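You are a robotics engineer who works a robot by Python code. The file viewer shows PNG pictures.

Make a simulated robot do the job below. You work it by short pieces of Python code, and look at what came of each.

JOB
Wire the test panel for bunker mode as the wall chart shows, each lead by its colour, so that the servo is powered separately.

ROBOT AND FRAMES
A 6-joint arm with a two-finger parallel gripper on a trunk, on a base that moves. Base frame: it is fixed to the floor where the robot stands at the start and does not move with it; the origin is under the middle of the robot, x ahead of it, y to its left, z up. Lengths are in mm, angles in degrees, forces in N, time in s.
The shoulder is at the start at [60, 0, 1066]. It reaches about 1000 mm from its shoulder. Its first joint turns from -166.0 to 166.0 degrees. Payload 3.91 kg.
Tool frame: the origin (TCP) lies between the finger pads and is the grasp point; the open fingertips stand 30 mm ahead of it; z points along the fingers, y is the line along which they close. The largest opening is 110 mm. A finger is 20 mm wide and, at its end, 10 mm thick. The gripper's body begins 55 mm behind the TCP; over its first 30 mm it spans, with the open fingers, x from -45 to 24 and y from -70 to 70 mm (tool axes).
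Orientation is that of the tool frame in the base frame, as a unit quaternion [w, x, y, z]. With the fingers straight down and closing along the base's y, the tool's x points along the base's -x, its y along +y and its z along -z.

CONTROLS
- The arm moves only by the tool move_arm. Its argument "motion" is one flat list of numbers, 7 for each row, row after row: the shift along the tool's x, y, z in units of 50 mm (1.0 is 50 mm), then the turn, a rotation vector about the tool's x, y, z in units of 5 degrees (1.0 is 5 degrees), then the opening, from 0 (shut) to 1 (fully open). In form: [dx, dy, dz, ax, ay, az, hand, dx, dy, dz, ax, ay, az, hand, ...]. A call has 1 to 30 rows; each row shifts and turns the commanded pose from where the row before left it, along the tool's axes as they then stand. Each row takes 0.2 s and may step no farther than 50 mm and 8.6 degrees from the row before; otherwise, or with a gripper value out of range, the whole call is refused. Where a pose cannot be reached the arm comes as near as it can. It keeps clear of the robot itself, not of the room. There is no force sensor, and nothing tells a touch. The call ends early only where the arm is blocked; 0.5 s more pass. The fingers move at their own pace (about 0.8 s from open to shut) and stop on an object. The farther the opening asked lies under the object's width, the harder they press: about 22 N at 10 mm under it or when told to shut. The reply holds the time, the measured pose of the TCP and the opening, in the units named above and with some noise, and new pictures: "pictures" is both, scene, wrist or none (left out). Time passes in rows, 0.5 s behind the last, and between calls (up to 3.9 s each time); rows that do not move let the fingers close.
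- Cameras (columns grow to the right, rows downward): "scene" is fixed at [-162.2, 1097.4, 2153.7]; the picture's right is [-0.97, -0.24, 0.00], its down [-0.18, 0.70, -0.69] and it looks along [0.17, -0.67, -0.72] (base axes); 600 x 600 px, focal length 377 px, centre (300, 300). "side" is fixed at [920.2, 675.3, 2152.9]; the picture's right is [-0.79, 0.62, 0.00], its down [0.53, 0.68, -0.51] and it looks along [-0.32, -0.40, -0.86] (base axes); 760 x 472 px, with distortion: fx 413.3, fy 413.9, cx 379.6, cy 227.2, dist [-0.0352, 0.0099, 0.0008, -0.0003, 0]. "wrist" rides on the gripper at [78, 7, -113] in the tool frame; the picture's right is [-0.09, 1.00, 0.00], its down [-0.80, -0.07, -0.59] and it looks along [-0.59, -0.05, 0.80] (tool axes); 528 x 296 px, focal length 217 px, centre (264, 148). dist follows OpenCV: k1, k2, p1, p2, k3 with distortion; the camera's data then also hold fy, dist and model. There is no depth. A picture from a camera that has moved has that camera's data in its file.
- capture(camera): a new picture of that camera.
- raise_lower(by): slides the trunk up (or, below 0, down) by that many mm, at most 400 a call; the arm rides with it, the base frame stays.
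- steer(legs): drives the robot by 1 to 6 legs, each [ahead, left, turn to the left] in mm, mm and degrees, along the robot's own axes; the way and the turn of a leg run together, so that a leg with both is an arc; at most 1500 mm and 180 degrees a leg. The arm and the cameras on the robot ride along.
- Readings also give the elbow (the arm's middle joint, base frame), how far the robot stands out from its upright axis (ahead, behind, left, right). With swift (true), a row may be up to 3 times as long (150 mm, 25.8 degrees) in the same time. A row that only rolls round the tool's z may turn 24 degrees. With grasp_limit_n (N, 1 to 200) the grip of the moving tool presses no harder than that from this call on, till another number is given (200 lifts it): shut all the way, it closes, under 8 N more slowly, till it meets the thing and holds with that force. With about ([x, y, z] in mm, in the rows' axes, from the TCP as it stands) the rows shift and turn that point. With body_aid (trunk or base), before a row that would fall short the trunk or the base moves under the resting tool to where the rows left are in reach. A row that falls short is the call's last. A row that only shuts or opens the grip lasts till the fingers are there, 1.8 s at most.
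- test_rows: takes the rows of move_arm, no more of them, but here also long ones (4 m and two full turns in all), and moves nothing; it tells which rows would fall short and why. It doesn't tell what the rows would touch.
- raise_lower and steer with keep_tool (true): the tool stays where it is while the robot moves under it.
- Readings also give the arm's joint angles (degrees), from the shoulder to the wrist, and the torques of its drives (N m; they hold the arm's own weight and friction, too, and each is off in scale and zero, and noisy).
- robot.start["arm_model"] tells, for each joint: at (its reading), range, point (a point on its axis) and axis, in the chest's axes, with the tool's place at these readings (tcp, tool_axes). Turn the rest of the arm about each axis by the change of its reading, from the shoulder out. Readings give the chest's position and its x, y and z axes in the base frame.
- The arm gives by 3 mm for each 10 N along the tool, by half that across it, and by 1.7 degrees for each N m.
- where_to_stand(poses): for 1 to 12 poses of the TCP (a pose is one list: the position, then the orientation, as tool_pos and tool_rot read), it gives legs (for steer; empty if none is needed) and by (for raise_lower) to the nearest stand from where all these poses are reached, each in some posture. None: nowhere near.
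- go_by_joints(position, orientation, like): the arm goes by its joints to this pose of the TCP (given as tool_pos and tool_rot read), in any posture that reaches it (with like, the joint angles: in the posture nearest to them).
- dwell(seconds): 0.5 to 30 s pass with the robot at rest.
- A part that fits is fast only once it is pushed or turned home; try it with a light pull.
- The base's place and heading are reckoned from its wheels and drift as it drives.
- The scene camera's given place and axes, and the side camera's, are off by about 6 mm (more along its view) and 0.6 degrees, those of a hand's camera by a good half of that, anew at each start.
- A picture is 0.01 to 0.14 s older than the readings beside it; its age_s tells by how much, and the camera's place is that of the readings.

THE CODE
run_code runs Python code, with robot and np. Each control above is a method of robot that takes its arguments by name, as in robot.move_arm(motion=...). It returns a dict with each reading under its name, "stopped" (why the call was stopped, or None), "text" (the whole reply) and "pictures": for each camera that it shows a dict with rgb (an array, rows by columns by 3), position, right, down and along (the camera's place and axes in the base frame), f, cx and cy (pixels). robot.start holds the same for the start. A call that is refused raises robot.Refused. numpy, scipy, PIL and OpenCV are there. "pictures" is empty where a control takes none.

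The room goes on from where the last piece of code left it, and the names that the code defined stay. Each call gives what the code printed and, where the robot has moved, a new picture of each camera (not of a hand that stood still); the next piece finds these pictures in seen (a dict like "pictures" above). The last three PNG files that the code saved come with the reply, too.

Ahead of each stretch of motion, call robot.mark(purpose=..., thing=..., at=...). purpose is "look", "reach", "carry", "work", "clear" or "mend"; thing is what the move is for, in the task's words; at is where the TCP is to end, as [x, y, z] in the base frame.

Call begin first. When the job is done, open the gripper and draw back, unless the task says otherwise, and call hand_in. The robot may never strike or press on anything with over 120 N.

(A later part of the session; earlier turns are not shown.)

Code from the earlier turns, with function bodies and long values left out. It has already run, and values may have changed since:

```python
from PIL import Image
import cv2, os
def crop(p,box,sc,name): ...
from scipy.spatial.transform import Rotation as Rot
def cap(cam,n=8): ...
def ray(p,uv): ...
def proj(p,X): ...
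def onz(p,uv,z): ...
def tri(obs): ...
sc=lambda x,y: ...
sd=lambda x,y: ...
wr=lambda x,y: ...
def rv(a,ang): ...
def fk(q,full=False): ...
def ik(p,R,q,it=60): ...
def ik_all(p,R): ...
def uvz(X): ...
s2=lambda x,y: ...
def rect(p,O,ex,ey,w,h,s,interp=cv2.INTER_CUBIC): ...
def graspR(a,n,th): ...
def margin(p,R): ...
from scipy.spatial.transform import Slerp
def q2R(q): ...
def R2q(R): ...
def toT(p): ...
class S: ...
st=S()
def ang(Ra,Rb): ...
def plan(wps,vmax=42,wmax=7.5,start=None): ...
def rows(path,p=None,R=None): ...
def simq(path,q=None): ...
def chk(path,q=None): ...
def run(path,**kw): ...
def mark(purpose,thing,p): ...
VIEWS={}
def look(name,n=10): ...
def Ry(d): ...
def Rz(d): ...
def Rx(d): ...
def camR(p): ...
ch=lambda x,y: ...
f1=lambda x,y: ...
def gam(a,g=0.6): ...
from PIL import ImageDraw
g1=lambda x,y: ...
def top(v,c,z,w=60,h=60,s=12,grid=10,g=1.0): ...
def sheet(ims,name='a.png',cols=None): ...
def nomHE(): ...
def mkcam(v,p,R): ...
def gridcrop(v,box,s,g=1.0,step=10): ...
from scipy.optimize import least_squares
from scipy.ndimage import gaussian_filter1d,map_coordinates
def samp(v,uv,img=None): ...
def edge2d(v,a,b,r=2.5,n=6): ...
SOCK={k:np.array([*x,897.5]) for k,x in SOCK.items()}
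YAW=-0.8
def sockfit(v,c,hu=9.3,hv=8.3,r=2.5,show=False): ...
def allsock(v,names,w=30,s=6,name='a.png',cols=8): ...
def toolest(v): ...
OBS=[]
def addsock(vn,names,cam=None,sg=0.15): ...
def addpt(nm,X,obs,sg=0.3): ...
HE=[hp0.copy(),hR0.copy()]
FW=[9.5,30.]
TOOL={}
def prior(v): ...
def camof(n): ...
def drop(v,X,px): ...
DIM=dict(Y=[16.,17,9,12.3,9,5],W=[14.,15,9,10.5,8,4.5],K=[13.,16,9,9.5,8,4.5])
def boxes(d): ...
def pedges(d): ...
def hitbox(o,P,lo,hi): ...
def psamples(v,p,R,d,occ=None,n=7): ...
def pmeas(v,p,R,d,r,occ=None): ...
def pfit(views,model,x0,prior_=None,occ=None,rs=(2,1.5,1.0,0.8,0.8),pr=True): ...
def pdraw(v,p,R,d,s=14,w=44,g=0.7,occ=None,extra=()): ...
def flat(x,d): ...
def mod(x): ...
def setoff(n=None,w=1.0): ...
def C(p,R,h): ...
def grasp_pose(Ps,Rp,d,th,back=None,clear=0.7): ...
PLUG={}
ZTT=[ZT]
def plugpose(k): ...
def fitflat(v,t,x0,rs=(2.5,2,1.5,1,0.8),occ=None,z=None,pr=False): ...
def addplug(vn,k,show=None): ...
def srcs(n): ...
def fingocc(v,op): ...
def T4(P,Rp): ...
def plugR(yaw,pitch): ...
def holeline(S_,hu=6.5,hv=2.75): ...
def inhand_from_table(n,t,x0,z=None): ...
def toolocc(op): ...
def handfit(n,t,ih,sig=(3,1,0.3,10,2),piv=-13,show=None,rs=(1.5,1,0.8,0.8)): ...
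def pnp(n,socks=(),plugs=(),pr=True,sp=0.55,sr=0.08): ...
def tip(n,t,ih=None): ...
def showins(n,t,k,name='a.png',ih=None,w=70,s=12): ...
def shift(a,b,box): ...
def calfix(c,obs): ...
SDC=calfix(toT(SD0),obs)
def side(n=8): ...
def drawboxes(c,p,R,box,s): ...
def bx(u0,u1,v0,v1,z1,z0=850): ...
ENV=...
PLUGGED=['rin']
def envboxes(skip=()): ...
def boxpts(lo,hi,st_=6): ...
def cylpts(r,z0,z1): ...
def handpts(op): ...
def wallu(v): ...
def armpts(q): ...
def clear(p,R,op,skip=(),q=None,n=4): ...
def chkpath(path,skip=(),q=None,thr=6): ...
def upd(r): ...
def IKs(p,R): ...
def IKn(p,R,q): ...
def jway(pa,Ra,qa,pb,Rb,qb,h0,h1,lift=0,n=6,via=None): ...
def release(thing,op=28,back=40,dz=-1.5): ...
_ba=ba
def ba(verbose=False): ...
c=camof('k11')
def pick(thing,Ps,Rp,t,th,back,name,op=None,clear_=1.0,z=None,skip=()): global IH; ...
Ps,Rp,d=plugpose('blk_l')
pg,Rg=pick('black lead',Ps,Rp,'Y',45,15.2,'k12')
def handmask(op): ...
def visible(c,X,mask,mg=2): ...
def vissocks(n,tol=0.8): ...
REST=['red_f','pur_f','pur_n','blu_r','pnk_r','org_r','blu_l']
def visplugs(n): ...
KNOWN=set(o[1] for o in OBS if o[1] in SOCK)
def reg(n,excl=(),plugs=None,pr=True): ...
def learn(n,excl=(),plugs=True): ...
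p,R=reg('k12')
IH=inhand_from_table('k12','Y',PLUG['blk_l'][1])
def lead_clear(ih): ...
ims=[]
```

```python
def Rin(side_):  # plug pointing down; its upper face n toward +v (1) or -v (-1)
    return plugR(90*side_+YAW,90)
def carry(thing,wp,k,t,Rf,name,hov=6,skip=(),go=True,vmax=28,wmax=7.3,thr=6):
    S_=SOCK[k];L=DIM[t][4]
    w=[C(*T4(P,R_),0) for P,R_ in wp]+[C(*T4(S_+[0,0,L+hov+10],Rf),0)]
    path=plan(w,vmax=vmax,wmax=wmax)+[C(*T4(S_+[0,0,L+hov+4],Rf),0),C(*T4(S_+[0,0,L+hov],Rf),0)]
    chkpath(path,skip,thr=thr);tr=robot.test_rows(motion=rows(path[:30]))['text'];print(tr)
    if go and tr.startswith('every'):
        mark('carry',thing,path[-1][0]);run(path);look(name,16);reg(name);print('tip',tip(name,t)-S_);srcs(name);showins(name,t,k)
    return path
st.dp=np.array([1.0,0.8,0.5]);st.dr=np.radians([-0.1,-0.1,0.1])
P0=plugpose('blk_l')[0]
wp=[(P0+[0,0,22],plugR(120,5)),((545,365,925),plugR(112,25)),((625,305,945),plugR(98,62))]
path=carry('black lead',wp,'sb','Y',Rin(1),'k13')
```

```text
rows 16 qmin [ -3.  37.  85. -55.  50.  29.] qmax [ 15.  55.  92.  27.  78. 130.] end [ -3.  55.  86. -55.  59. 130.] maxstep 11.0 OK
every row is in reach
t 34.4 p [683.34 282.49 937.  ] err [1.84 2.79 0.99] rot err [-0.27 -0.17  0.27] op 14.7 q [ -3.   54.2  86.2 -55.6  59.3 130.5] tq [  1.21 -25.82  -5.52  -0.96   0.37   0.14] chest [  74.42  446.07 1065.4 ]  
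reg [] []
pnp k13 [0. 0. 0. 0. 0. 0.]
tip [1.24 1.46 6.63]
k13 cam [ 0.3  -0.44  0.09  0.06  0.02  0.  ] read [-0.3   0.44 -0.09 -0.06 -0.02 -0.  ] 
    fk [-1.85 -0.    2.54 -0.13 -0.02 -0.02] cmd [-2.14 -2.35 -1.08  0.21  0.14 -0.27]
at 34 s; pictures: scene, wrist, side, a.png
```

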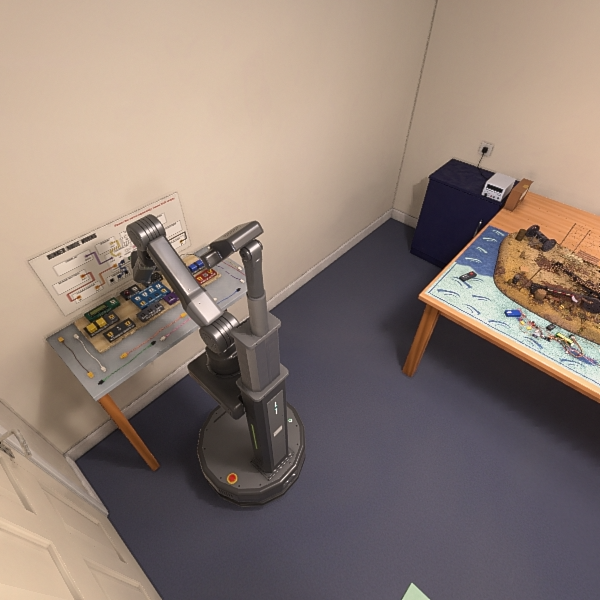

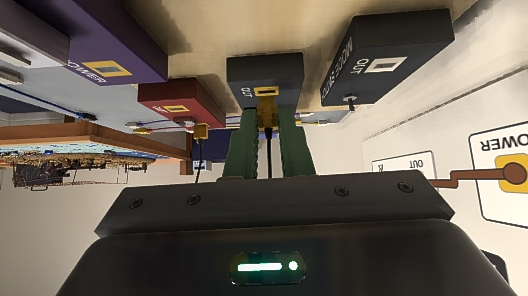

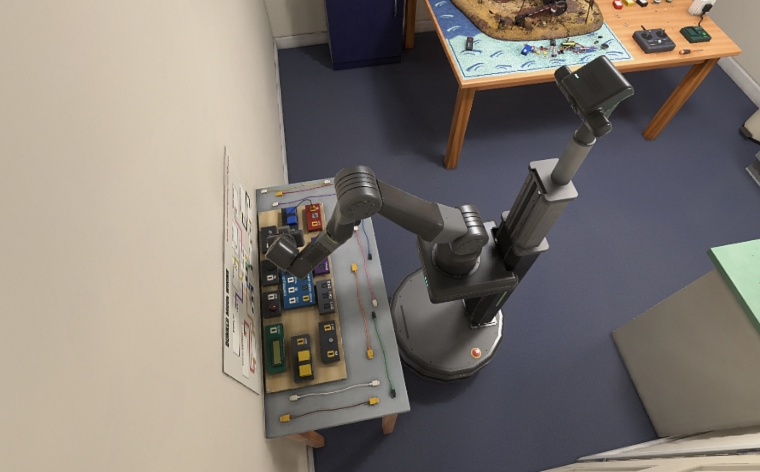

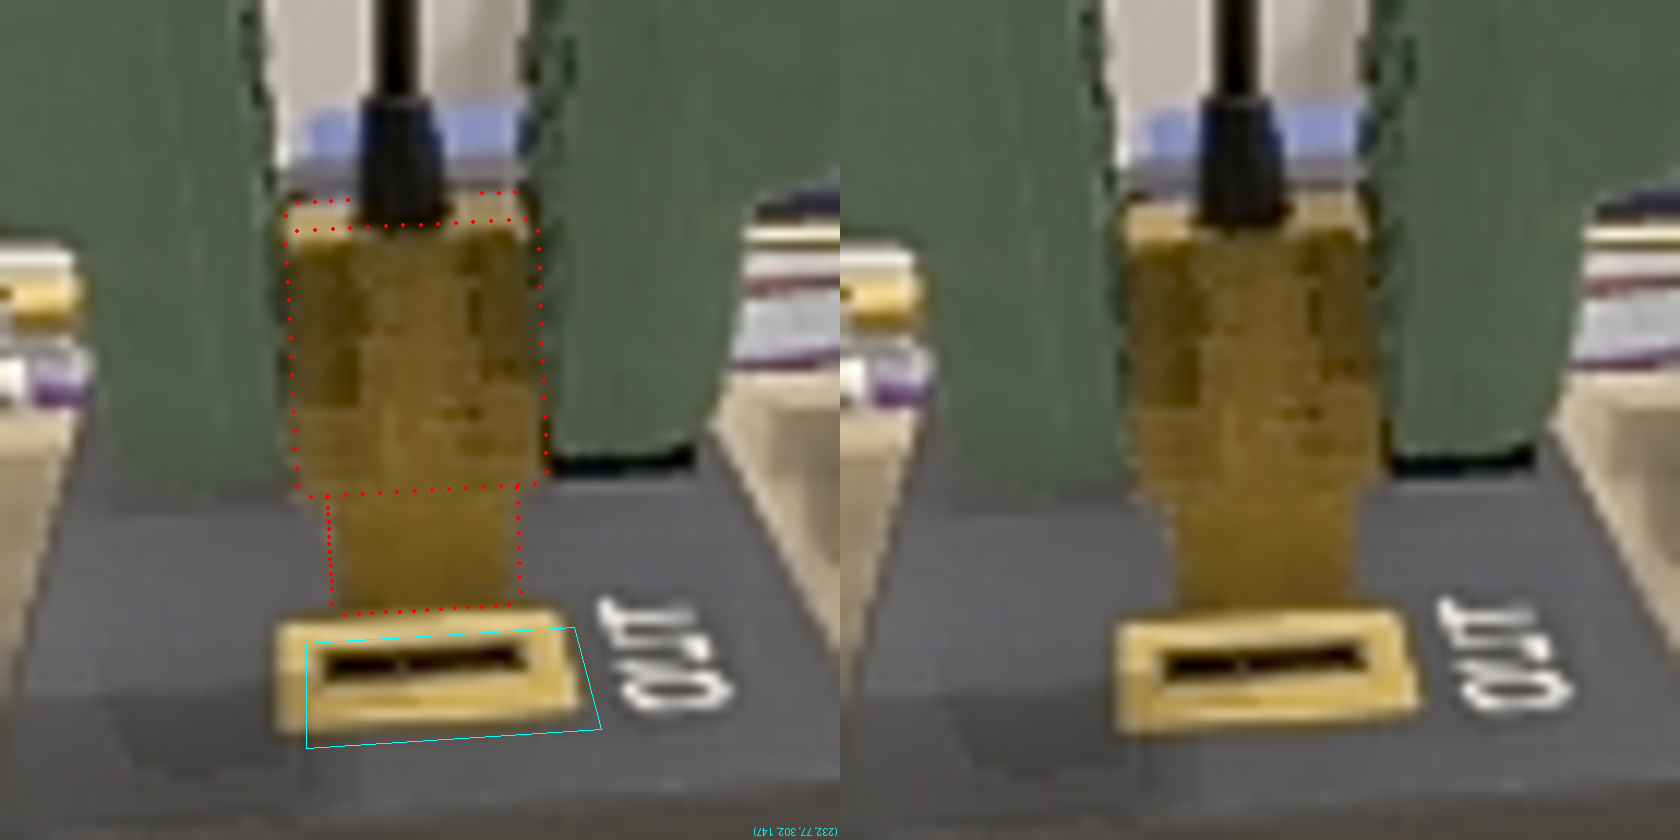

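```python
def sockpx(c,S_,mask=None,rs=(3.5,2,1.2,1.0),sh0=(0,0)):
    """pixel shift of a socket's frame against its prediction"""
    Cn=holeline(S_,9.3,8.25);uv=proj(c,Cn);img=c['rgb'].astype(np.float32);sh=np.array(sh0,float);P=[];N=[];Eid=[]
    for e in range(4):
        a,b=uv[e],uv[e+1];L=np.linalg.norm(b-a);t=(b-a)/L
        for l in np.linspace(.15,.85,int(np.clip(L/1.5,3,12))):P.append(a+l*(b-a));N.append([-t[1],t[0]]);Eid.append(e)
    P=np.array(P);N=np.array(N);Eid=np.array(Eid);ctr=proj(c,S_)[0];N*=np.sign(((P-ctr)*N).sum(1))[:,None]
    ok=(P>3).all(1)&(P[:,0]<525)&(P[:,1]<293)
    if mask is not None:ok&=~mask[np.clip(P[:,1],0,295).astype(int),np.clip(P[:,0],0,527).astype(int)]
    P,N,Eid=P[ok],N[ok],Eid[ok]
    if len(set(Eid))<3:return None
    # coarse: the shift with most colour step across the outline
    best=None
    for dx in np.arange(-rs[0],rs[0]+.1,.5):
        for dy in np.arange(-rs[0],rs[0]+.1,.5):
            q=P+sh+[dx,dy];I=samp(c,np.stack([q-0.8*N,q+0.8*N],1),img);dd=I[:,0]-I[:,1];sc_=np.linalg.norm(dd.mean(0))
            if best is None or sc_>best[0]:best=(sc_,dx,dy,dd.mean(0))
    sh=sh+best[1:3];col=best[3]/np.linalg.norm(best[3])
    for r in rs[2:]:
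        s=np.arange(-r,r+.01,.1);I=samp(c,(P+sh)[:,None,:]+s[None,:,None]*N[:,None,:],img)@col;G=-np.gradient(gaussian_filter1d(I,2,axis=1,mode='nearest'),axis=1);d=s[G.argmax(1)]
        o=least_squares(lambda x:np.r_[N@x[:2]+x[2]-d,x[2]*1.0],np.zeros(3),loss='soft_l1',f_scale=0.3);sh=sh+o.x[:2]
    return ctr+sh,sh,float(np.sqrt(np.mean(o.fun**2))),float(o.x[2]),len(set(Eid)),best[0]
def vissocks(n,tol=0.5,pr=False):
    c=camof(n);m=handmask(VIEWS[n]['log']['op']);out={}
    if VIEWS[n]['log']['op']<17:m[80:100,250:286]=False
    for k,S_ in SOCK.items():
        d=c['position']-S_
        if k in PLUGGED or -d@c['along']<30 or d[2]/np.linalg.norm(d)<0.22 or not visible(c,S_,m):continue
        f=sockpx(c,S_,m)
        if f is None:continue
        good=f[2]<tol and abs(f[3])<0.45 and f[5]>14 and np.abs(f[1]).max()<3.9
        if pr:print('  ',k,f[1],np.round(f[2:],2),'' if good else 'x')
        if good:out[k]=(onz(c,f[0],S_[2]),f[0])
    return out
def pnp(n,socks,plugs=(),pr=True,sp=0.6,sr=0.08):
    v=VIEWS[n];p0,R0=prior(v);TOOL[n]=(p0,R0);c=camof(n);ob=[(SOCK[k],px) for k,px in socks.items()];pm=[]
    for k in plugs:
        t,x0=PLUG[k];x=fitflat(c,t,np.array(x0,float));d=DIM[t];ms=pmeas(c,*flat([x[0],x[1],ZTT[0]+d[2]/2,x[2]],d),0.9);P,Rp,d=plugpose(k);ed=pedges(d)
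        if len(ms)<20 or np.abs(x-x0)[:2].max()>3.5:print('  skip',k,x-x0);continue
        pm.append((np.array([ed[m[0]][0]+m[1]*(ed[m[0]][1]-ed[m[0]][0]) for m in ms])@Rp.T+P,np.array([m[2] for m in ms]),np.array([m[3] for m in ms]),np.array([m[4] for m in ms])))
    def res(x):
        R=Rot.from_rotvec(np.radians(x[3:])).as_matrix()@R0;cc=mkcam(v,p0+x[:3]+R@HE[0],R@HE[1])
        return np.concatenate([x[:3]/sp,x[3:]/sr]+[(proj(cc,X)[0]-px)/0.25 for X,px in ob]+[((proj(cc,X)-px)*nn).sum(1)*w/1.2 for X,px,nn,w in pm])
    o=least_squares(res,np.zeros(6),loss='soft_l1',f_scale=1.5);x=o.x;TOOL[n]=(p0+x[:3],Rot.from_rotvec(np.radians(x[3:])).as_matrix()@R0)
    if pr:print('pnp',n,x,{k:(o.fun[6+2*i:8+2*i]*.25).round(2).tolist() for i,k in enumerate(socks)})
    return TOOL[n]
def reg(n,excl=(),plugs=None,pr=True):
    TOOL[n]=prior(VIEWS[n]);s_={k:x[1] for k,x in vissocks(n).items() if k in KNOWN and k not in excl};g=[k for k in (visplugs(n) if plugs is None else plugs) if k not in excl]
    if pr and g:print('reg plugs',g)
    return pnp(n,s_,g,pr)
vissocks('k13',pr=True);reg('k13')
learn('k13',plugs=False);learn('k12')
PLUGGED.remove('rin');learn('k4',plugs=False);learn('o1',plugs=False);learn('k1',plugs=False);PLUGGED.append('rin')
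ba(True);print(tip('k13','Y')-SOCK['sb'],SOCK['sb']);IH=inhand_from_table('k12','Y',PLUG['blk_l'][1]);print(tip('k13','Y')-SOCK['sb']);handfit('k13','Y',IH);showins('k13','Y','sb')
```

```text
mode [1.86 2.28] [  0.2    0.12   4.   278.46] 
   sb [1.97 1.52] [  0.16   0.11   4.   167.56] 
   spow [3.95 2.3 ] [  0.09   0.09   4.   157.38] x
   rout [2.34 0.98] [  0.16   0.03   4.   193.46] 
pnp k13 [-1.48  1.15 -0.87  0.    0.06 -0.01] {'mode': [-0.05, -0.13], 'sb': [0.09, -0.03], 'rout': [-0.19, 0.11]}
 learn mode [ 0.12 -0.16]; learn sb [-0.12 -0.05]; learn spow [-0.2  -0.33]; learn rout [0.35 0.28]; learn cservo [-0.09  0.06]; learn aux [-0.32  0.1 ]; learn ch3 [-0.   -0.03]; learn sig [-0.    0.16];k12 org_r [481.61 406.9  -89.85] 139
k12 blu_l [421.82 387.39  89.58] 86
 learn mode [-0.75 -0.61]; learn rin [0.03 0.86]; learn mode [-0.02  0.03]; learn sb [-0.05 -0.04]; learn spow [ 0.01 -0.04]; learn rout [-0.   -0.02]; learn rin [ 0.03 -0.  ]; learn sb [-0.26  0.01]; learn rin [0.1  0.05];HE [ 0.1  -2.78 -0.23 -0.11  0.08 -0.09] +- [0.13 0.15 0.33 0.04 0.06 0.06] pad [ 9.7  28.37] zs,zt [891.23 859.61] [0.29 0.29] rms 0.43
{'Y': array([15.72, 17.19,  7.63, 12.14,  8.64,  3.92]), 'W': array([13.18, 14.99,  7.57, 10.  ,  5.69,  3.65]), 'K': array([11.79, 16.1 ,  7.71,  8.98,  5.98,  3.36])}
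W1 [ 0.41  0.11 -0.8  -0.04 -0.    0.01]
k1 [ 0.2  -0.75  0.12 -0.01  0.03  0.01]
k10 [ 0.04 -0.47 -0.42 -0.01  0.03 -0.02]
k11 [ 0.09  0.21  0.39  0.   -0.01  0.04]
k12 [ 0.02  0.38  0.82  0.04  0.03 -0.04]
k13 [-1.82  0.62 -0.36 -0.02  0.04 -0.03]
k2 [0.99 0.64 0.66 0.03 0.07 0.03]
k3 [-0.29  0.27  1.21 -0.04  0.08  0.1 ]
k4 [-0.37 -0.21  0.21  0.04  0.01 -0.02]
k5 [-0.11 -0.26 -0.49 -0.    0.08 -0.02]
k6 [ 0.22 -0.56 -0.84 -0.01  0.06 -0.07]
o1 [-0.12 -0.04 -0.13  0.05 -0.02  0.01]
big []
[-0.16  2.1   5.49] [680.81 254.87 891.23]
fit [507.94 394.5  119.62] +- [0.06 0.08 0.38] n [78] rms 0.82
[-0.18  2.51  5.64]
fit [ 0.38 -0.44  0.15  1.09  1.22] +- [0.12 0.14 0.35 0.71 0.61] n [62] rms 0.74
at 34 s; pictures: a.png
```

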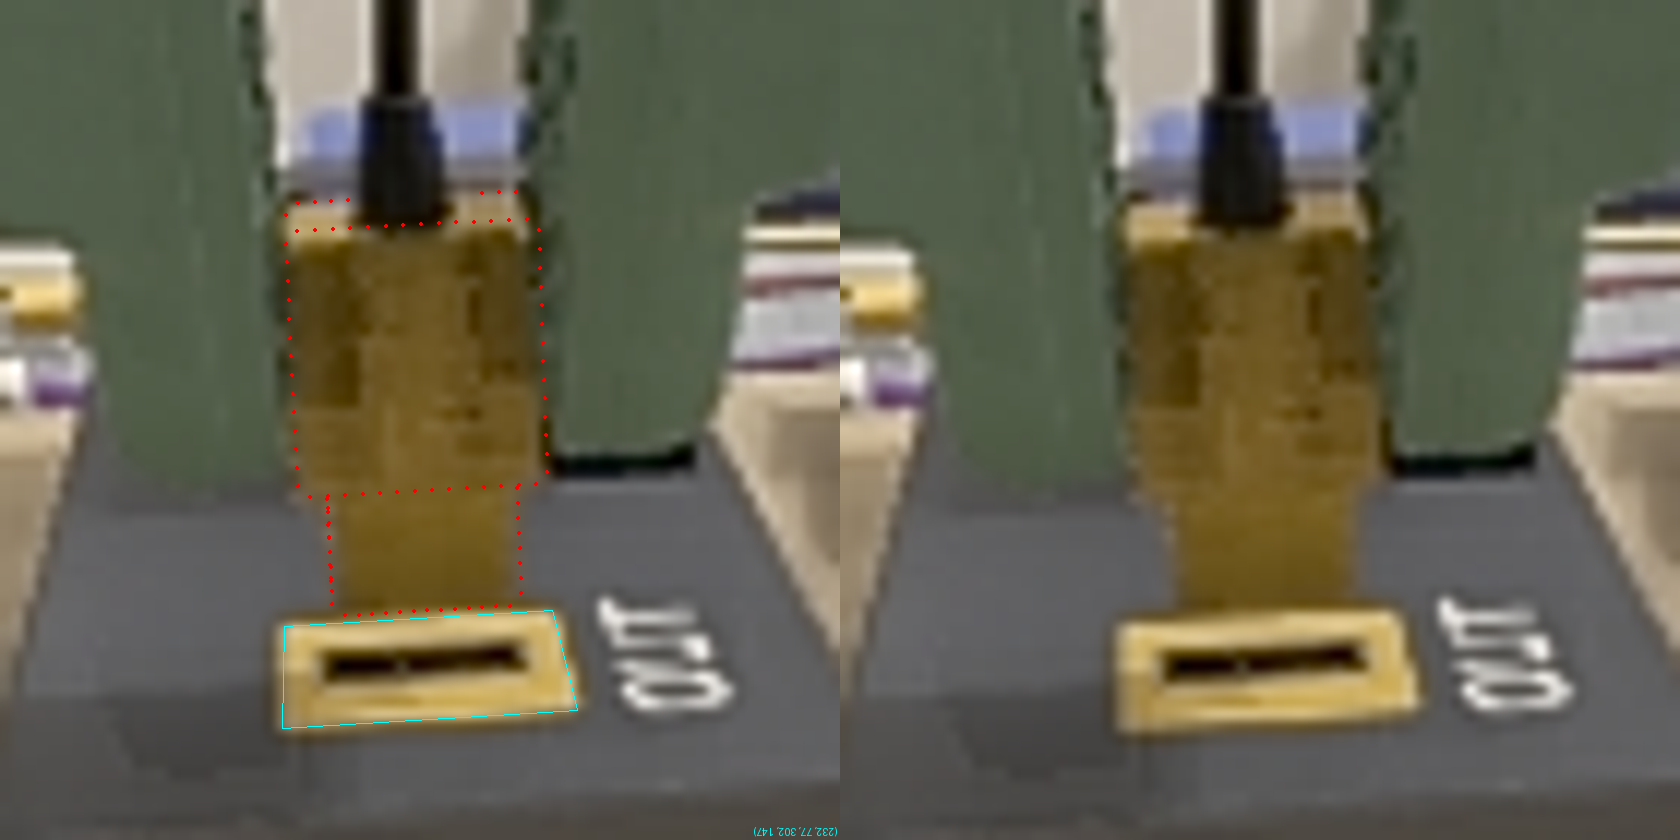

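```python
def start_in(thing,n,k,t,name,bias=(0,0),depth=4.0):
    e=tip(n,t)-SOCK[k];p0=st.p-np.r_[e[:2]-np.array(bias),0];h=e[2]
    zs=[-(h-3)*0.5,-(h-2),-(h-0.5),-(h+1.5),-(h+depth)]
    mark('work',thing,p0-[0,0,h+DIM[t][4]]);run([(p0+[0,0,z],st.R,0) for z in zs]);return status(name,k,t)
def status(name,k,t,show=True):
    look(name,14);reg(name);e=tip(name,t)-SOCK[k];p,R=TOOL[name];print('tip',e,'lag',p-st.p)
    if show:showins(name,t,k)
    return e
start_in('black lead','k13','sb','Y','k14',bias=(0,0.2))
```

```text
t 35.8 p [681.52 280.17 930.  ] err [-0.17  2.77  3.64] rot err [-0.46 -0.16 -0.01] op 14.7 q [ -2.7  55.1  86.2 -56.2  58.7 131.4] tq [  0.99 -22.17  -4.72  -0.44   0.08   0.25] chest [  73.97  446.29 1065.5 ]  
pnp k14 [-0.2   0.46 -0.51  0.02  0.05  0.02] {'mode': [0.05, -0.08], 'sb': [-0.07, -0.14], 'spow': [0.02, 0.11], 'rout': [-0.06, 0.02]}
tip [ 0.    0.58 -2.22] lag [0.39 3.46 2.43]
at 36 s; pictures: scene, wrist, side, a.png
```

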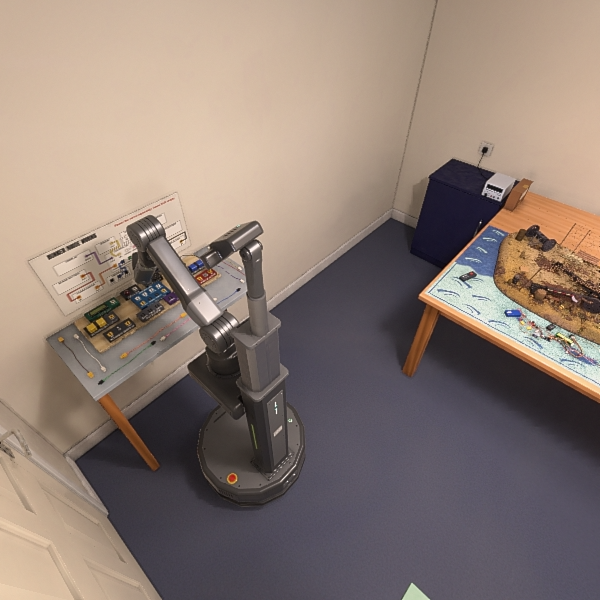

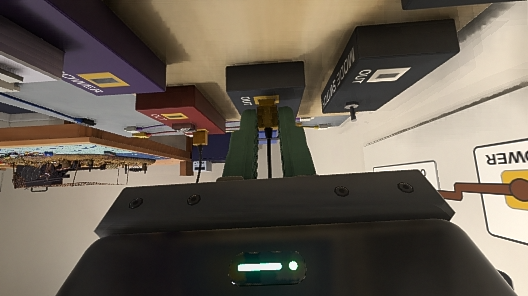

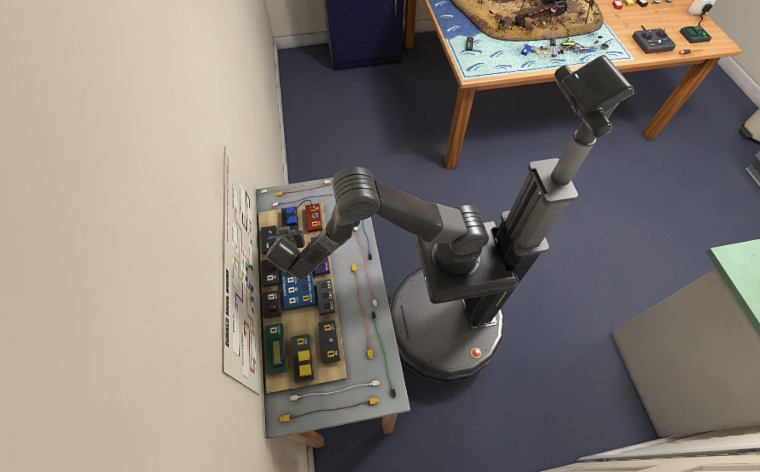

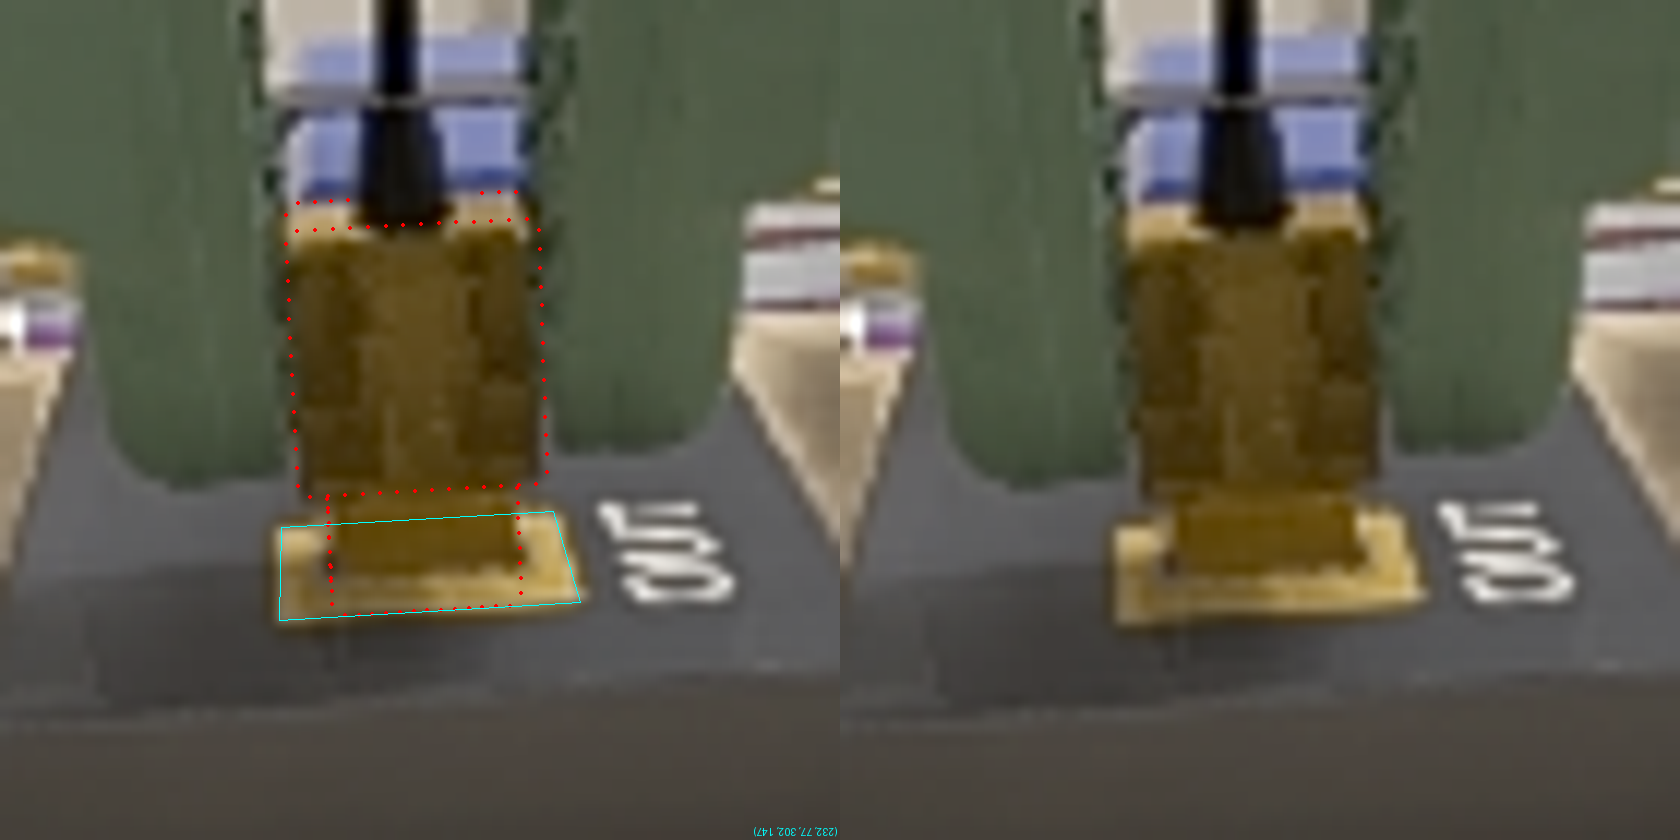

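```python
def push(dz,name,k,t,d=(0,0),step=2.5):
    p0=st.p.copy();n=int(np.ceil(abs(dz)/step));run([(p0+np.array([d[0],d[1],-dz])*(i+1)/n,st.R,0) for i in range(n)]);return status(name,k,t)
push(11.5,'k15','sb','Y',d=(0,-0.5));print('plug in hand',shift('k14','k15',(260,126,278,142)))
```

```text
t 36.9 p [681.81 279.19 922.7 ] err [0.12 2.29 7.84] rot err [-0.97 -0.21  0.15] op 14.7 q [ -2.8  56.2  86.  -57.2  58.7 132.6] tq [  0.4  -16.02  -2.48   0.86  -1.68   0.26] chest [  73.47  446.36 1067.1 ]  
pnp k15 [-1.26  1.25 -0.58 -0.    0.05 -0.01] {'mode': [0.0, -0.13], 'rout': [-0.14, 0.1]}
tip [ 0.28 -0.06 -8.85] lag [0.64 3.69 7.06]
plug in hand (array([ 0.  , -0.12]), 0.61)
at 37 s; pictures: scene, wrist, side, a.png
```

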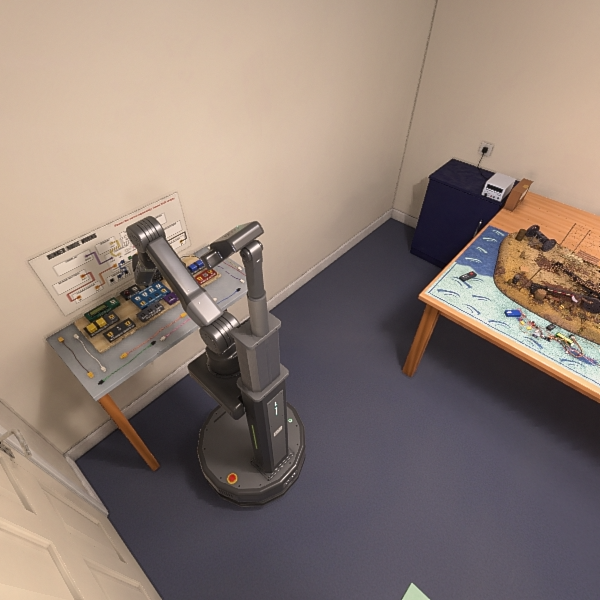

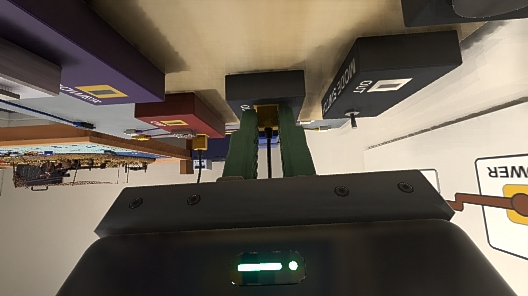

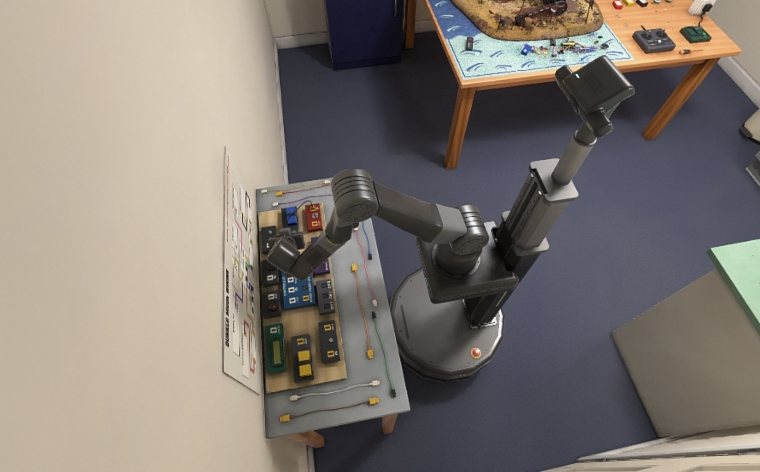

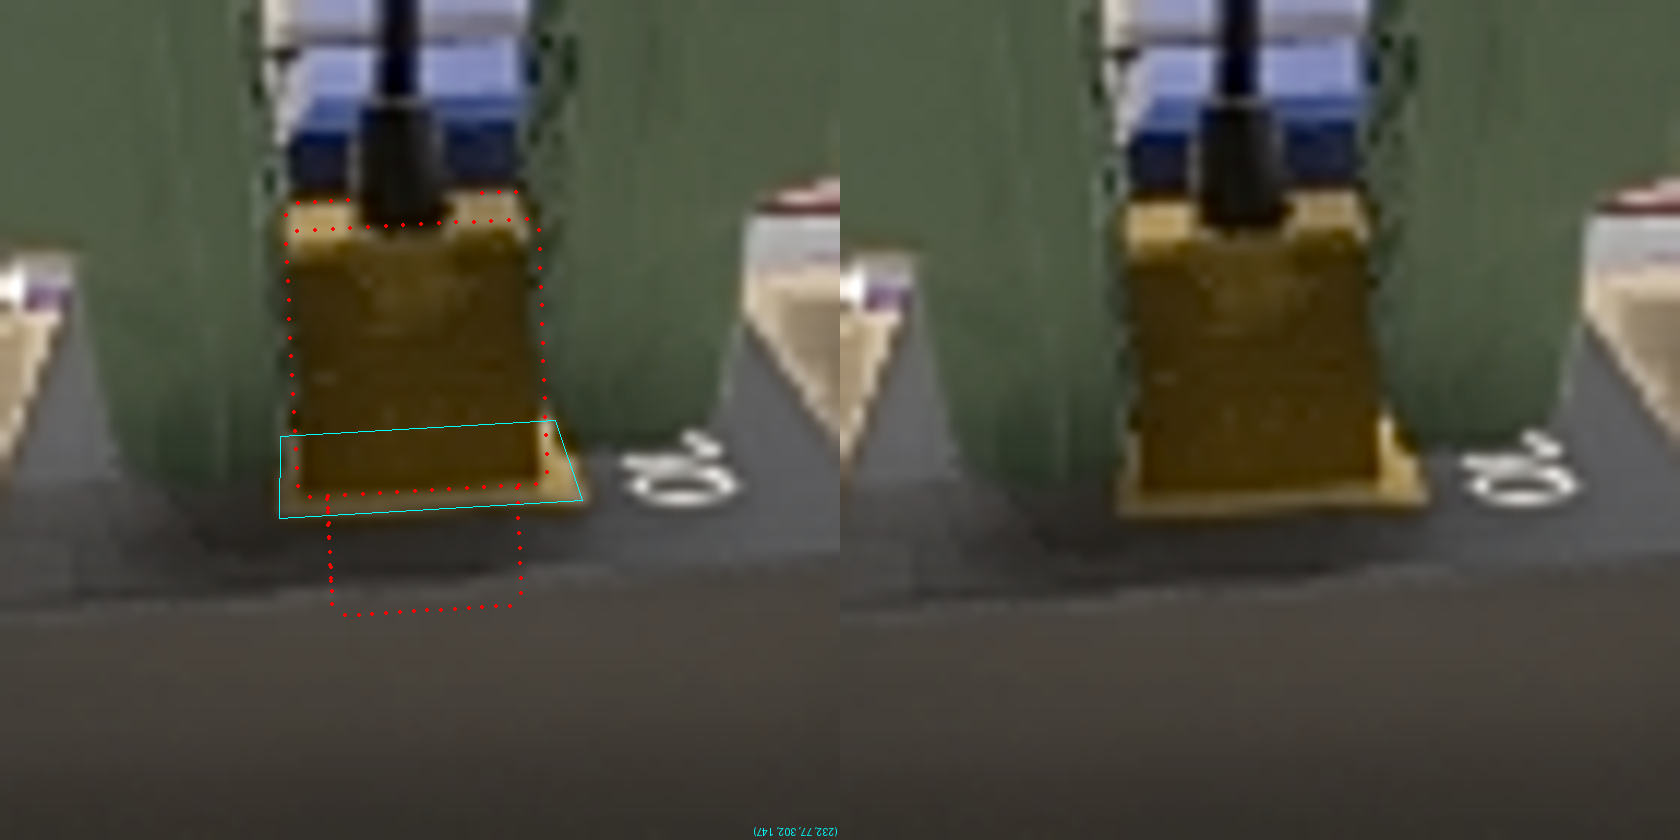

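```python
def pull(thing,n,name,k,t,free=0.7,by=2.2,d=(0,0)):
    p,R=TOOL[n];up=(p-st.p)[2]-free+by;p0=st.p.copy();mark('work',thing,p0+[0,0,up]);dd=np.array([d[0],d[1],up])
    run([(p0+dd*0.55,st.R,0),(p0+dd,st.R,0)]);e=status(name,k,t,False)
    print('panel',shift(n,name,(225,55,310,92)),'plug',shift(n,name,(260,124,278,142)));return e
pull('black lead','k15','k16','sb','Y',d=(0,0.7))
```

```text
t 37.5 p [681.95 278.7  923.  ] err [ 0.27  1.11 -0.42] rot err [-0.12 -0.01  0.14] op 14.7 q [ -2.6  55.7  86.1 -56.3  58.3 131.7] tq [  1.1  -26.45  -5.51  -1.32   0.62   0.25] chest [  74.54  446.48 1065.8 ]  
pnp k16 [-0.15  1.98 -0.63 -0.03  0.01 -0.01] {'mode': [0.02, -0.05], 'spow': [-0.02, -0.19], 'rout': [-0.03, 0.32]}
tip [ 0.3   0.19 -8.99] lag [ 0.73  2.71 -1.3 ]
panel (array([ 0.12, -0.12]), 1.0) plug (array([0.  , 0.12]), 0.99)
at 38 s; pictures: scene, wrist, side
```

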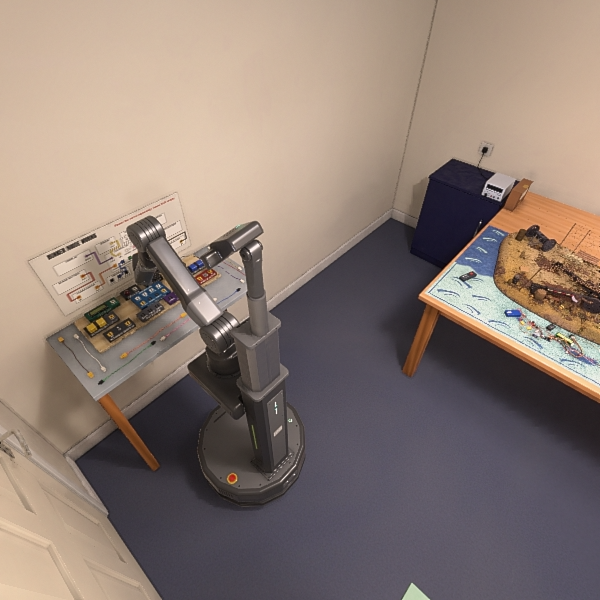

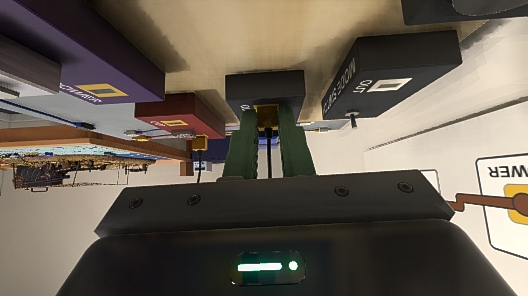

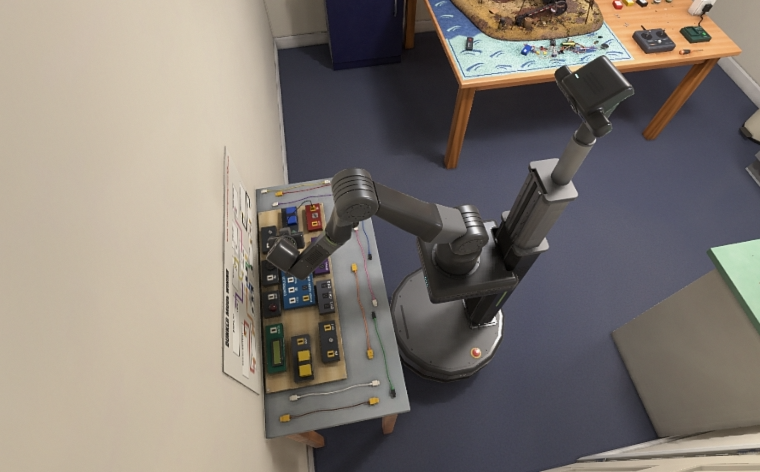

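```python
PLUGGED.append('sb');ENV['table']=bx(392,803,5,885,ZTT[0],820)
c13=camof('k13');print('chart',tri([(camof('chart'),ch(1067,600)),(c13,(513.5,173.5)),(camof('o1'),(14,152))]))
def sidepos(x,y,S_=None,z=None):return onz(SDC,(x,y),ZTT[0]+5 if z is None else z)
PLUG['pnk_l']=('W',np.array([436.5,556,95.]));P=sidepos(*sd(698,690));print(P)
Ps=np.array([P[0]-0.3,P[1]+4.5,ZTT[0]+3.8]);Rp=Rz(95);PLUG['pnk_l']=('W',np.r_[Ps[:2],95])
st.dp=np.array([0.8,1.6,0.6]);st.dr=np.radians([-0.1,-0.1,0.1])
pre,ret=release('black lead',dz=-1.8)
path1=pre+plan([ret],vmax=20,start=pre[-1]);chkpath(path1,skip=['sb'])
Rm=graspR([0,1,0],[0,0,1],28);pm=np.array([640,425,1000.])
path2=plan([(ret[0]+[-5,35,35],Slerp([0,1],Rot.from_matrix([st.R,Rm]))(0.25).as_matrix(),0.45),(pm,Rm,0.9)],start=ret);chkpath(path2)
cm=mkcam(VIEWS['k1'],pm+Rm@HE[0],Rm@HE[1]);m=handmask(99);print([k for k in SOCK if visible(cm,holeline(SOCK[k],10,9),m)])
```

```text
chart (array([804.25, 302.07, 962.31]), [1.6028324621860457, 0.848806043650167, 0.7879959054491035])
[436.49 549.53 864.61]
rows 4 qmin [ -6.  53.  85. -56.  58. 130.] qmax [ -2.  56.  86. -53.  62. 132.] end [ -6.  53.  85. -53.  62. 130.] maxstep 2.0 OK
  near (0, [(3.1, 'fing', 'sb')])
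  near (1, [(2.9, 'fing', 'sb')])
rows 10 qmin [ -6.  40.  78. -47.  59.  70.] qmax [  6.  51.  85.  30.  68. 125.] end [ 6. 40. 78. 30. 68. 70.] maxstep 10.0 OK
['sens', 'lcd', 'ir', 'sound', 'cmode', 'cpow', 'radio', 'cservo', 'aux', 'ch1', 'ch2', 'ch3', 'sig']
at 38 s; pictures: none, as the robot has not moved
```

```python
mark('clear','black lead',ret[0]);run(path1);mark('reach','pink lead',pm);run(path2)
v=look('p1',16);reg('p1');vissocks('p1',pr=True);crop(v,(60,0,500,190),3.5,'a.png')
S4=side();crop(gam(S4['rgb'],0.8),(255,180,345,260),10,'b.png')
```

```text
t 39.7 p [683.23 306.64 952.2 ] err [0.39 0.77 2.31] rot err [-0.26 -0.23  0.13] op 27.6 q [ -5.8  52.9  85.7 -53.3  61.7 130.3] tq [  1.69 -25.07  -6.19  -0.94   0.59   0.15] chest [  74.63  446.52 1066.1 ]  
t 42.1 p [ 639.8   425.43 1000.2 ] err [-0.2   0.43  0.2 ] rot err [-0.31 -0.26  0.21] op 99.2 q [ 5.5 40.  78.5 29.9 67.7 70.1] tq [  1.37 -21.99  -7.77  -0.33   0.25   0.2 ] chest [  74.33  446.03 1066.1 ]  
pnp p1 [-0.14  0.21  0.19  0.03  0.    0.03] {'lcd': [0.19, 0.11], 'ir': [-0.09, -0.0], 'cpow': [-0.1, -0.08], 'radio': [-0.13, 0.02], 'cservo': [2.69, -0.02], 'aux': [-0.16, 0.13], 'ch2': [-0.31, -0.04], 'ch3': [-0.29, 0.07], 'sig': [3.02, -0.28]}
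   sens [-0.59  0.21] [  0.1    0.21   4.   302.36] 
   lcd [-0.19 -0.11] [  0.17   0.19   4.   248.5 ] 
   ir [0.09 0.01] [  0.15   0.1    4.   266.91] 
   sound [-0.36  0.65] [  0.11   0.19   4.   302.5 ] 
   cmode [-0.45  1.04] [  0.12   0.15   4.   303.9 ] 
   cpow [0.12 0.08] [  0.17   0.2    4.   178.47] 
   radio [ 0.13 -0.05] [ 0.18 -0.06  4.   67.43] 
   cservo [-2.7   0.02] [ 0.44  0.01  4.   72.97] 
   aux [ 0.15 -0.13] [  0.11   0.13   4.   211.77] 
   ch1 [-0.02  0.77] [ 0.17 -0.07  4.   49.09] 
   ch2 [0.31 0.05] [ 0.18 -0.1   4.   54.55] 
   ch3 [ 0.29 -0.07] [ 0.2  -0.02  4.   62.6 ] 
   sig [-3.01  0.28] [ 0.39 -0.26  4.   41.11]
at 42 s; pictures: scene, wrist, side, a.png, b.png
```

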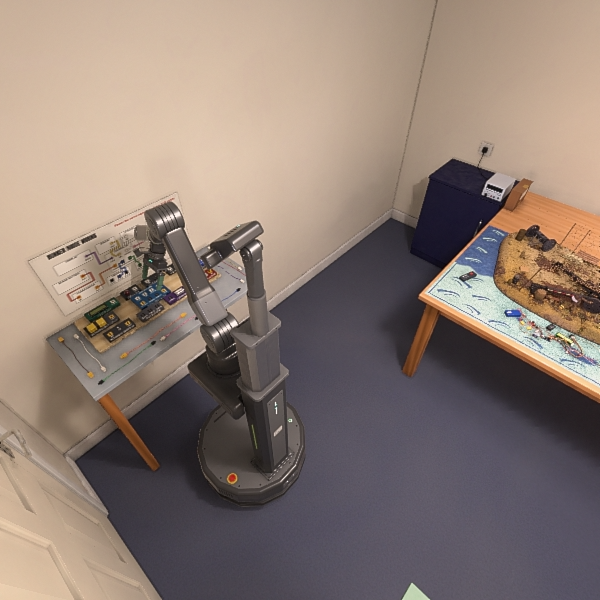

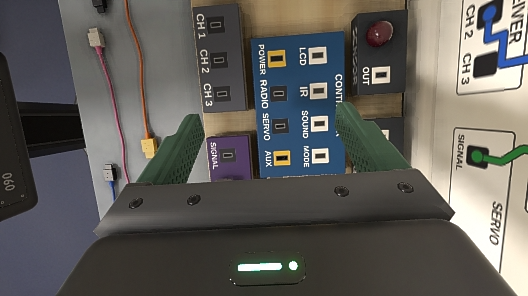

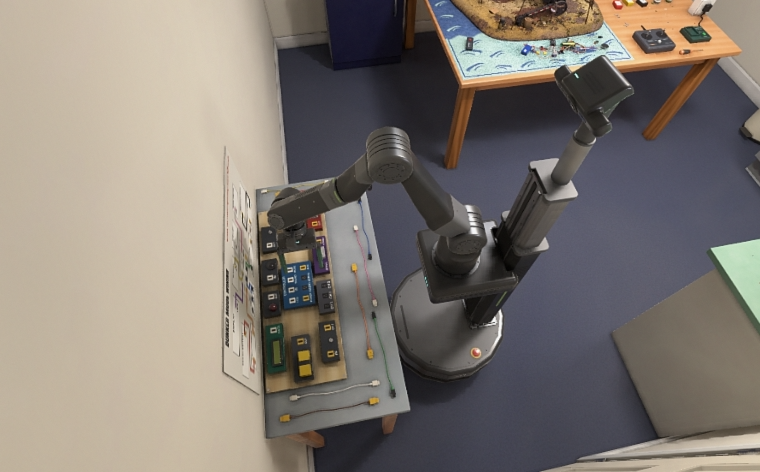

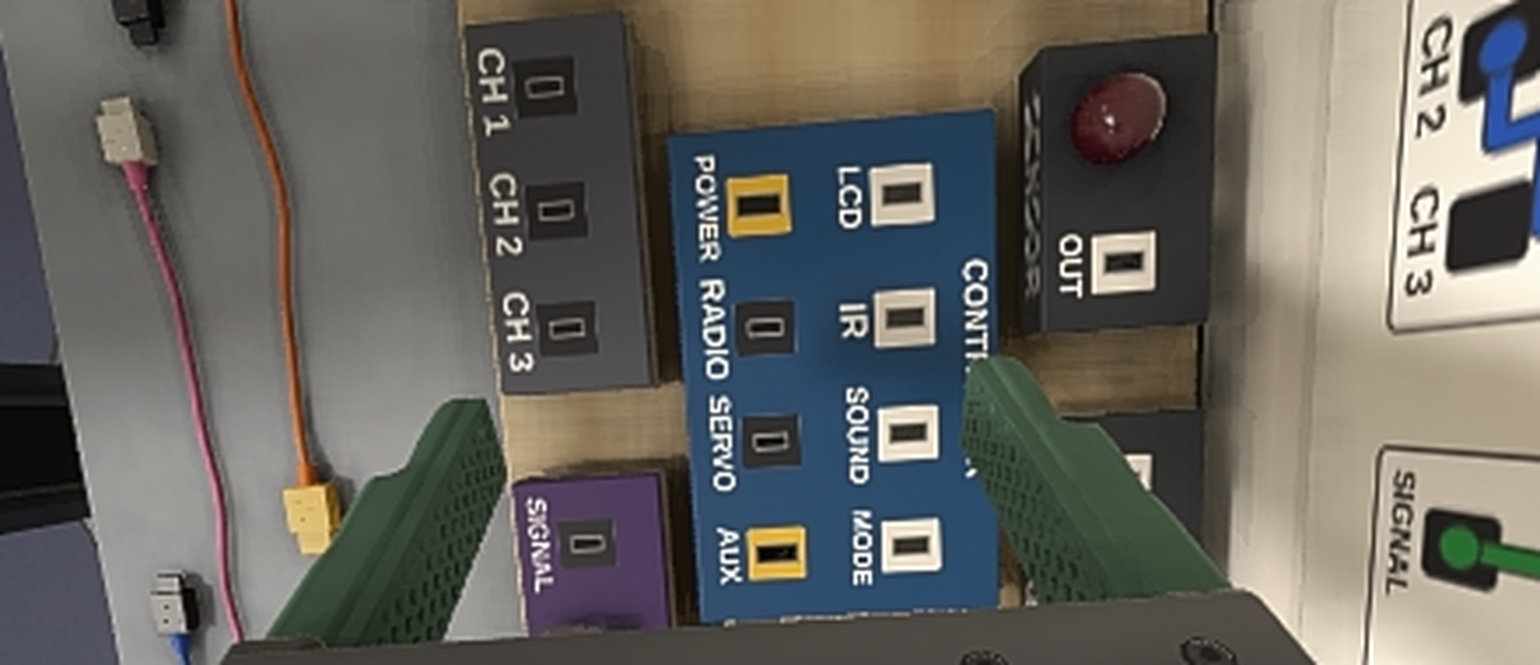

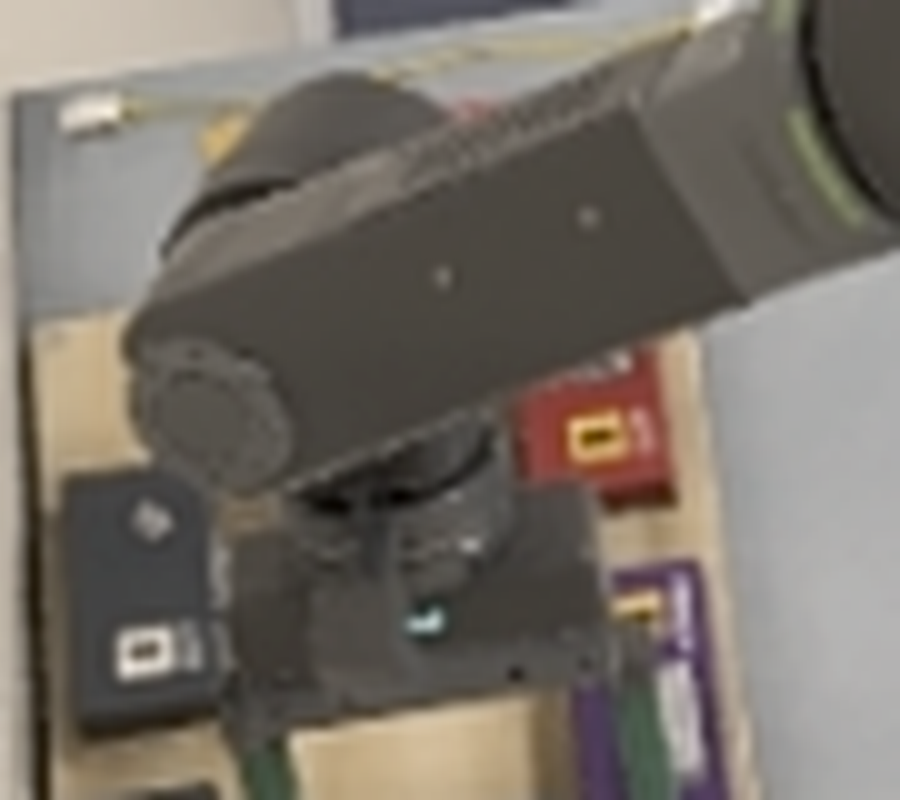

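```python
def vissocks(n,tol=0.3,pr=False,r0=3.5):
    c=camof(n);m=handmask(VIEWS[n]['log']['op']);out={}
    if VIEWS[n]['log']['op']<17:m[80:100,250:286]=False
    for k,S_ in SOCK.items():
        d=c['position']-S_
        if k in PLUGGED or -d@c['along']<30 or d[2]/np.linalg.norm(d)<0.22 or not visible(c,S_,m):continue
        f=sockpx(c,S_,m,rs=(r0,2,1.2,1.0))
        if f is None:continue
        good=f[2]<tol and abs(f[3])<0.4 and f[5]>25 and np.abs(f[1]).max()<r0+0.6
        if pr:print('  ',k,f[1],np.round(f[2:],2),'' if good else 'x')
        if good:out[k]=(onz(c,f[0],S_[2]),f[0])
    return out
def reg(n,excl=(),plugs=None,pr=True):
    TOOL[n]=prior(VIEWS[n]);g=[k for k in (visplugs(n) if plugs is None else plugs) if k not in excl]
    s_={k:x[1] for k,x in vissocks(n).items() if k in KNOWN and k not in excl};pnp(n,s_,g,False)
    s_={k:x[1] for k,x in vissocks(n,r0=1.0).items() if k in KNOWN and k not in excl}
    if pr and g:print('reg plugs',g)
    return pnp(n,s_,g,pr)
def learn(n,excl=(),plugs=True,r0=1.5):
    for k,(cc,px) in vissocks(n,r0=r0).items():
        if k in excl:continue
        OBS[:]=[o for o in OBS if not(o[0]==n and o[1]==k)];OBS.append((n,k,px,0.18));KNOWN.add(k);print(' learn',k,(cc-SOCK[k])[:2],end=';')
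    if plugs:
        for k in visplugs(n):
            if k not in excl:addplug(n,k)
def wallu(v):return 806+(v-450)*0.012
reg('p1');learn('p1');x=addplug('p1','pnk_l');PLUG['pnk_l']=('W',x);x=addplug('p1','pnk_l');PLUG['pnk_l']=('W',x);ba();print({k:SOCK[k][:2].tolist() for k in ['lcd','ir','sound','cmode','cpow','radio','cservo','aux','sens']})
def hover(thing,Ps,Rp,t,th,back,name,qg=None,op=30,h=26,lift=30,pre=(),go=True,n=8,via=None,skip=(),start=None,drop=18):
    pg,Rg=grasp_pose(Ps,Rp,DIM[t],th,back=back);cb=C(pg+[0,0,h],Rg,op);s_=IKs(cb[0],cb[1]);p0,R0,h0=start or (st.p,st.R,st.h)
    qb=min(s_,key=lambda q:np.abs(q-(st.q if qg is None else qg)).sum());print('postures',[q.round() for q in s_],'grasp clearance',clear(pg,Rg,op,q=qb))
    if pre:p0,R0,h0=pre[-1]
    w=list(pre)+jway(p0,R0,IKn(p0,R0,st.q),cb[0]+[0,0,drop],cb[1],qb,h0,op/110,lift,n,via)
    path=plan(w+[cb],wmax=7.6,start=start);chkpath(path,skip)
    if go:
        tr=robot.test_rows(motion=rows(path[:30]))['text'];print(tr)
        if tr.startswith('every'):mark('reach',thing,cb[0]);run(path);look(name,16);reg(name)
    return path
st.dp=np.array([0.6,1.0,0.6])
Ps,Rp,d=plugpose('pnk_l');hover('pink lead',Ps,Rp,'W',55,12.5,'p2',op=28,lift=10);ims=[];x=addplug('p2','pnk_l',ims);sheet(ims)
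```

```text
pnp p1 [-0.31  0.19  0.52  0.02  0.01 -0.01] {'lcd': [0.23, 0.11], 'ir': [-0.01, -0.05], 'cpow': [-0.02, -0.07], 'radio': [0.0, -0.01], 'cservo': [0.05, 0.01], 'aux': [0.02, 0.01], 'ch2': [-0.13, 0.01], 'ch3': [-0.1, 0.07], 'sig': [-0.09, -0.1]}
 learn sens [-0.59 -0.26]; learn lcd [-0.24  0.13]; learn ir [ 0.01 -0.07]; learn sound [-0.54 -0.8 ]; learn cmode [-0.69 -1.31]; learn cpow [-0.01 -0.08]; learn radio [ 0.01 -0.  ]; learn cservo [-0.05  0.02]; learn aux [-0.02  0.02]; learn ch1 [-0.28 -0.64]; learn ch2 [ 0.12 -0.02]; learn ch3 [0.11 0.07]; learn sig [ 0.08 -0.14];p1 pnk_l [436.51 555.34  92.41] 74
p1 pnk_l [436.54 555.33  92.36] 74
HE [ 0.07 -2.72 -0.3  -0.1   0.09 -0.07] +- [0.13 0.14 0.31 0.04 0.05 0.05] pad [ 9.7  28.32] zs,zt [891.23 859.62] [0.29 0.29] rms 0.43
{'Y': array([15.72, 17.17,  7.63, 12.14,  8.64,  3.92]), 'W': array([13.17, 15.  ,  7.57, 10.  ,  5.7 ,  3.66]), 'K': array([11.79, 16.09,  7.71,  8.98,  5.98,  3.36])}
big []
{'lcd': [697.1516270231568, 501.2859017800253], 'ir': [696.5759407186259, 464.4546329946623], 'sound': [696.3898734474018, 428.596514147796], 'cmode': [696.02727591887, 391.81902664250913], 'cpow': [653.1115023396004, 501.7494789119412], 'radio': [652.7887503413632, 464.91253450047026], 'cservo': [652.4421208650948, 429.0454537601518], 'aux': [652.0769027437101, 392.19463648882316], 'sens': [763.5989690384396, 475.76921618317834]}
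postures [array([ 10.,  46., 110.,  63.,  64.,  26.])] grasp clearance [(0.7, 'fing', 'table'), (20.8, 'motor', 'table'), (43.7, 'body', 'table'), (51.9, 'wrist', 'table')]
rows 7 qmin [ 6. 38. 81. 34. 64. 26.] qmax [ 10.  46. 110.  63.  70.  66.] end [ 10.  46. 110.  63.  64.  26.] maxstep 8.0 OK
every row is in reach
t 44.0 p [437.39 522.62 911.8 ] err [ 0.1  -0.3   0.68] rot err [-0.27 -0.21  0.24] op 28.1 q [  9.9  45.7 110.1  63.   63.3  26.3] tq [  0.95 -17.81  -1.52   0.03   0.67   0.17] chest [  75.02  445.37 1066.4 ]  
pnp p2 [ 0.96 -0.1   0.11  0.01 -0.01 -0.01] {'ch1': [0.08, 0.04], 'ch2': [0.04, 0.14], 'ch3': [-0.03, -0.16]}
p2 pnk_l [436.38 555.25  92.5 ] 75
at 44 s; pictures: scene, wrist, side, a.png
```

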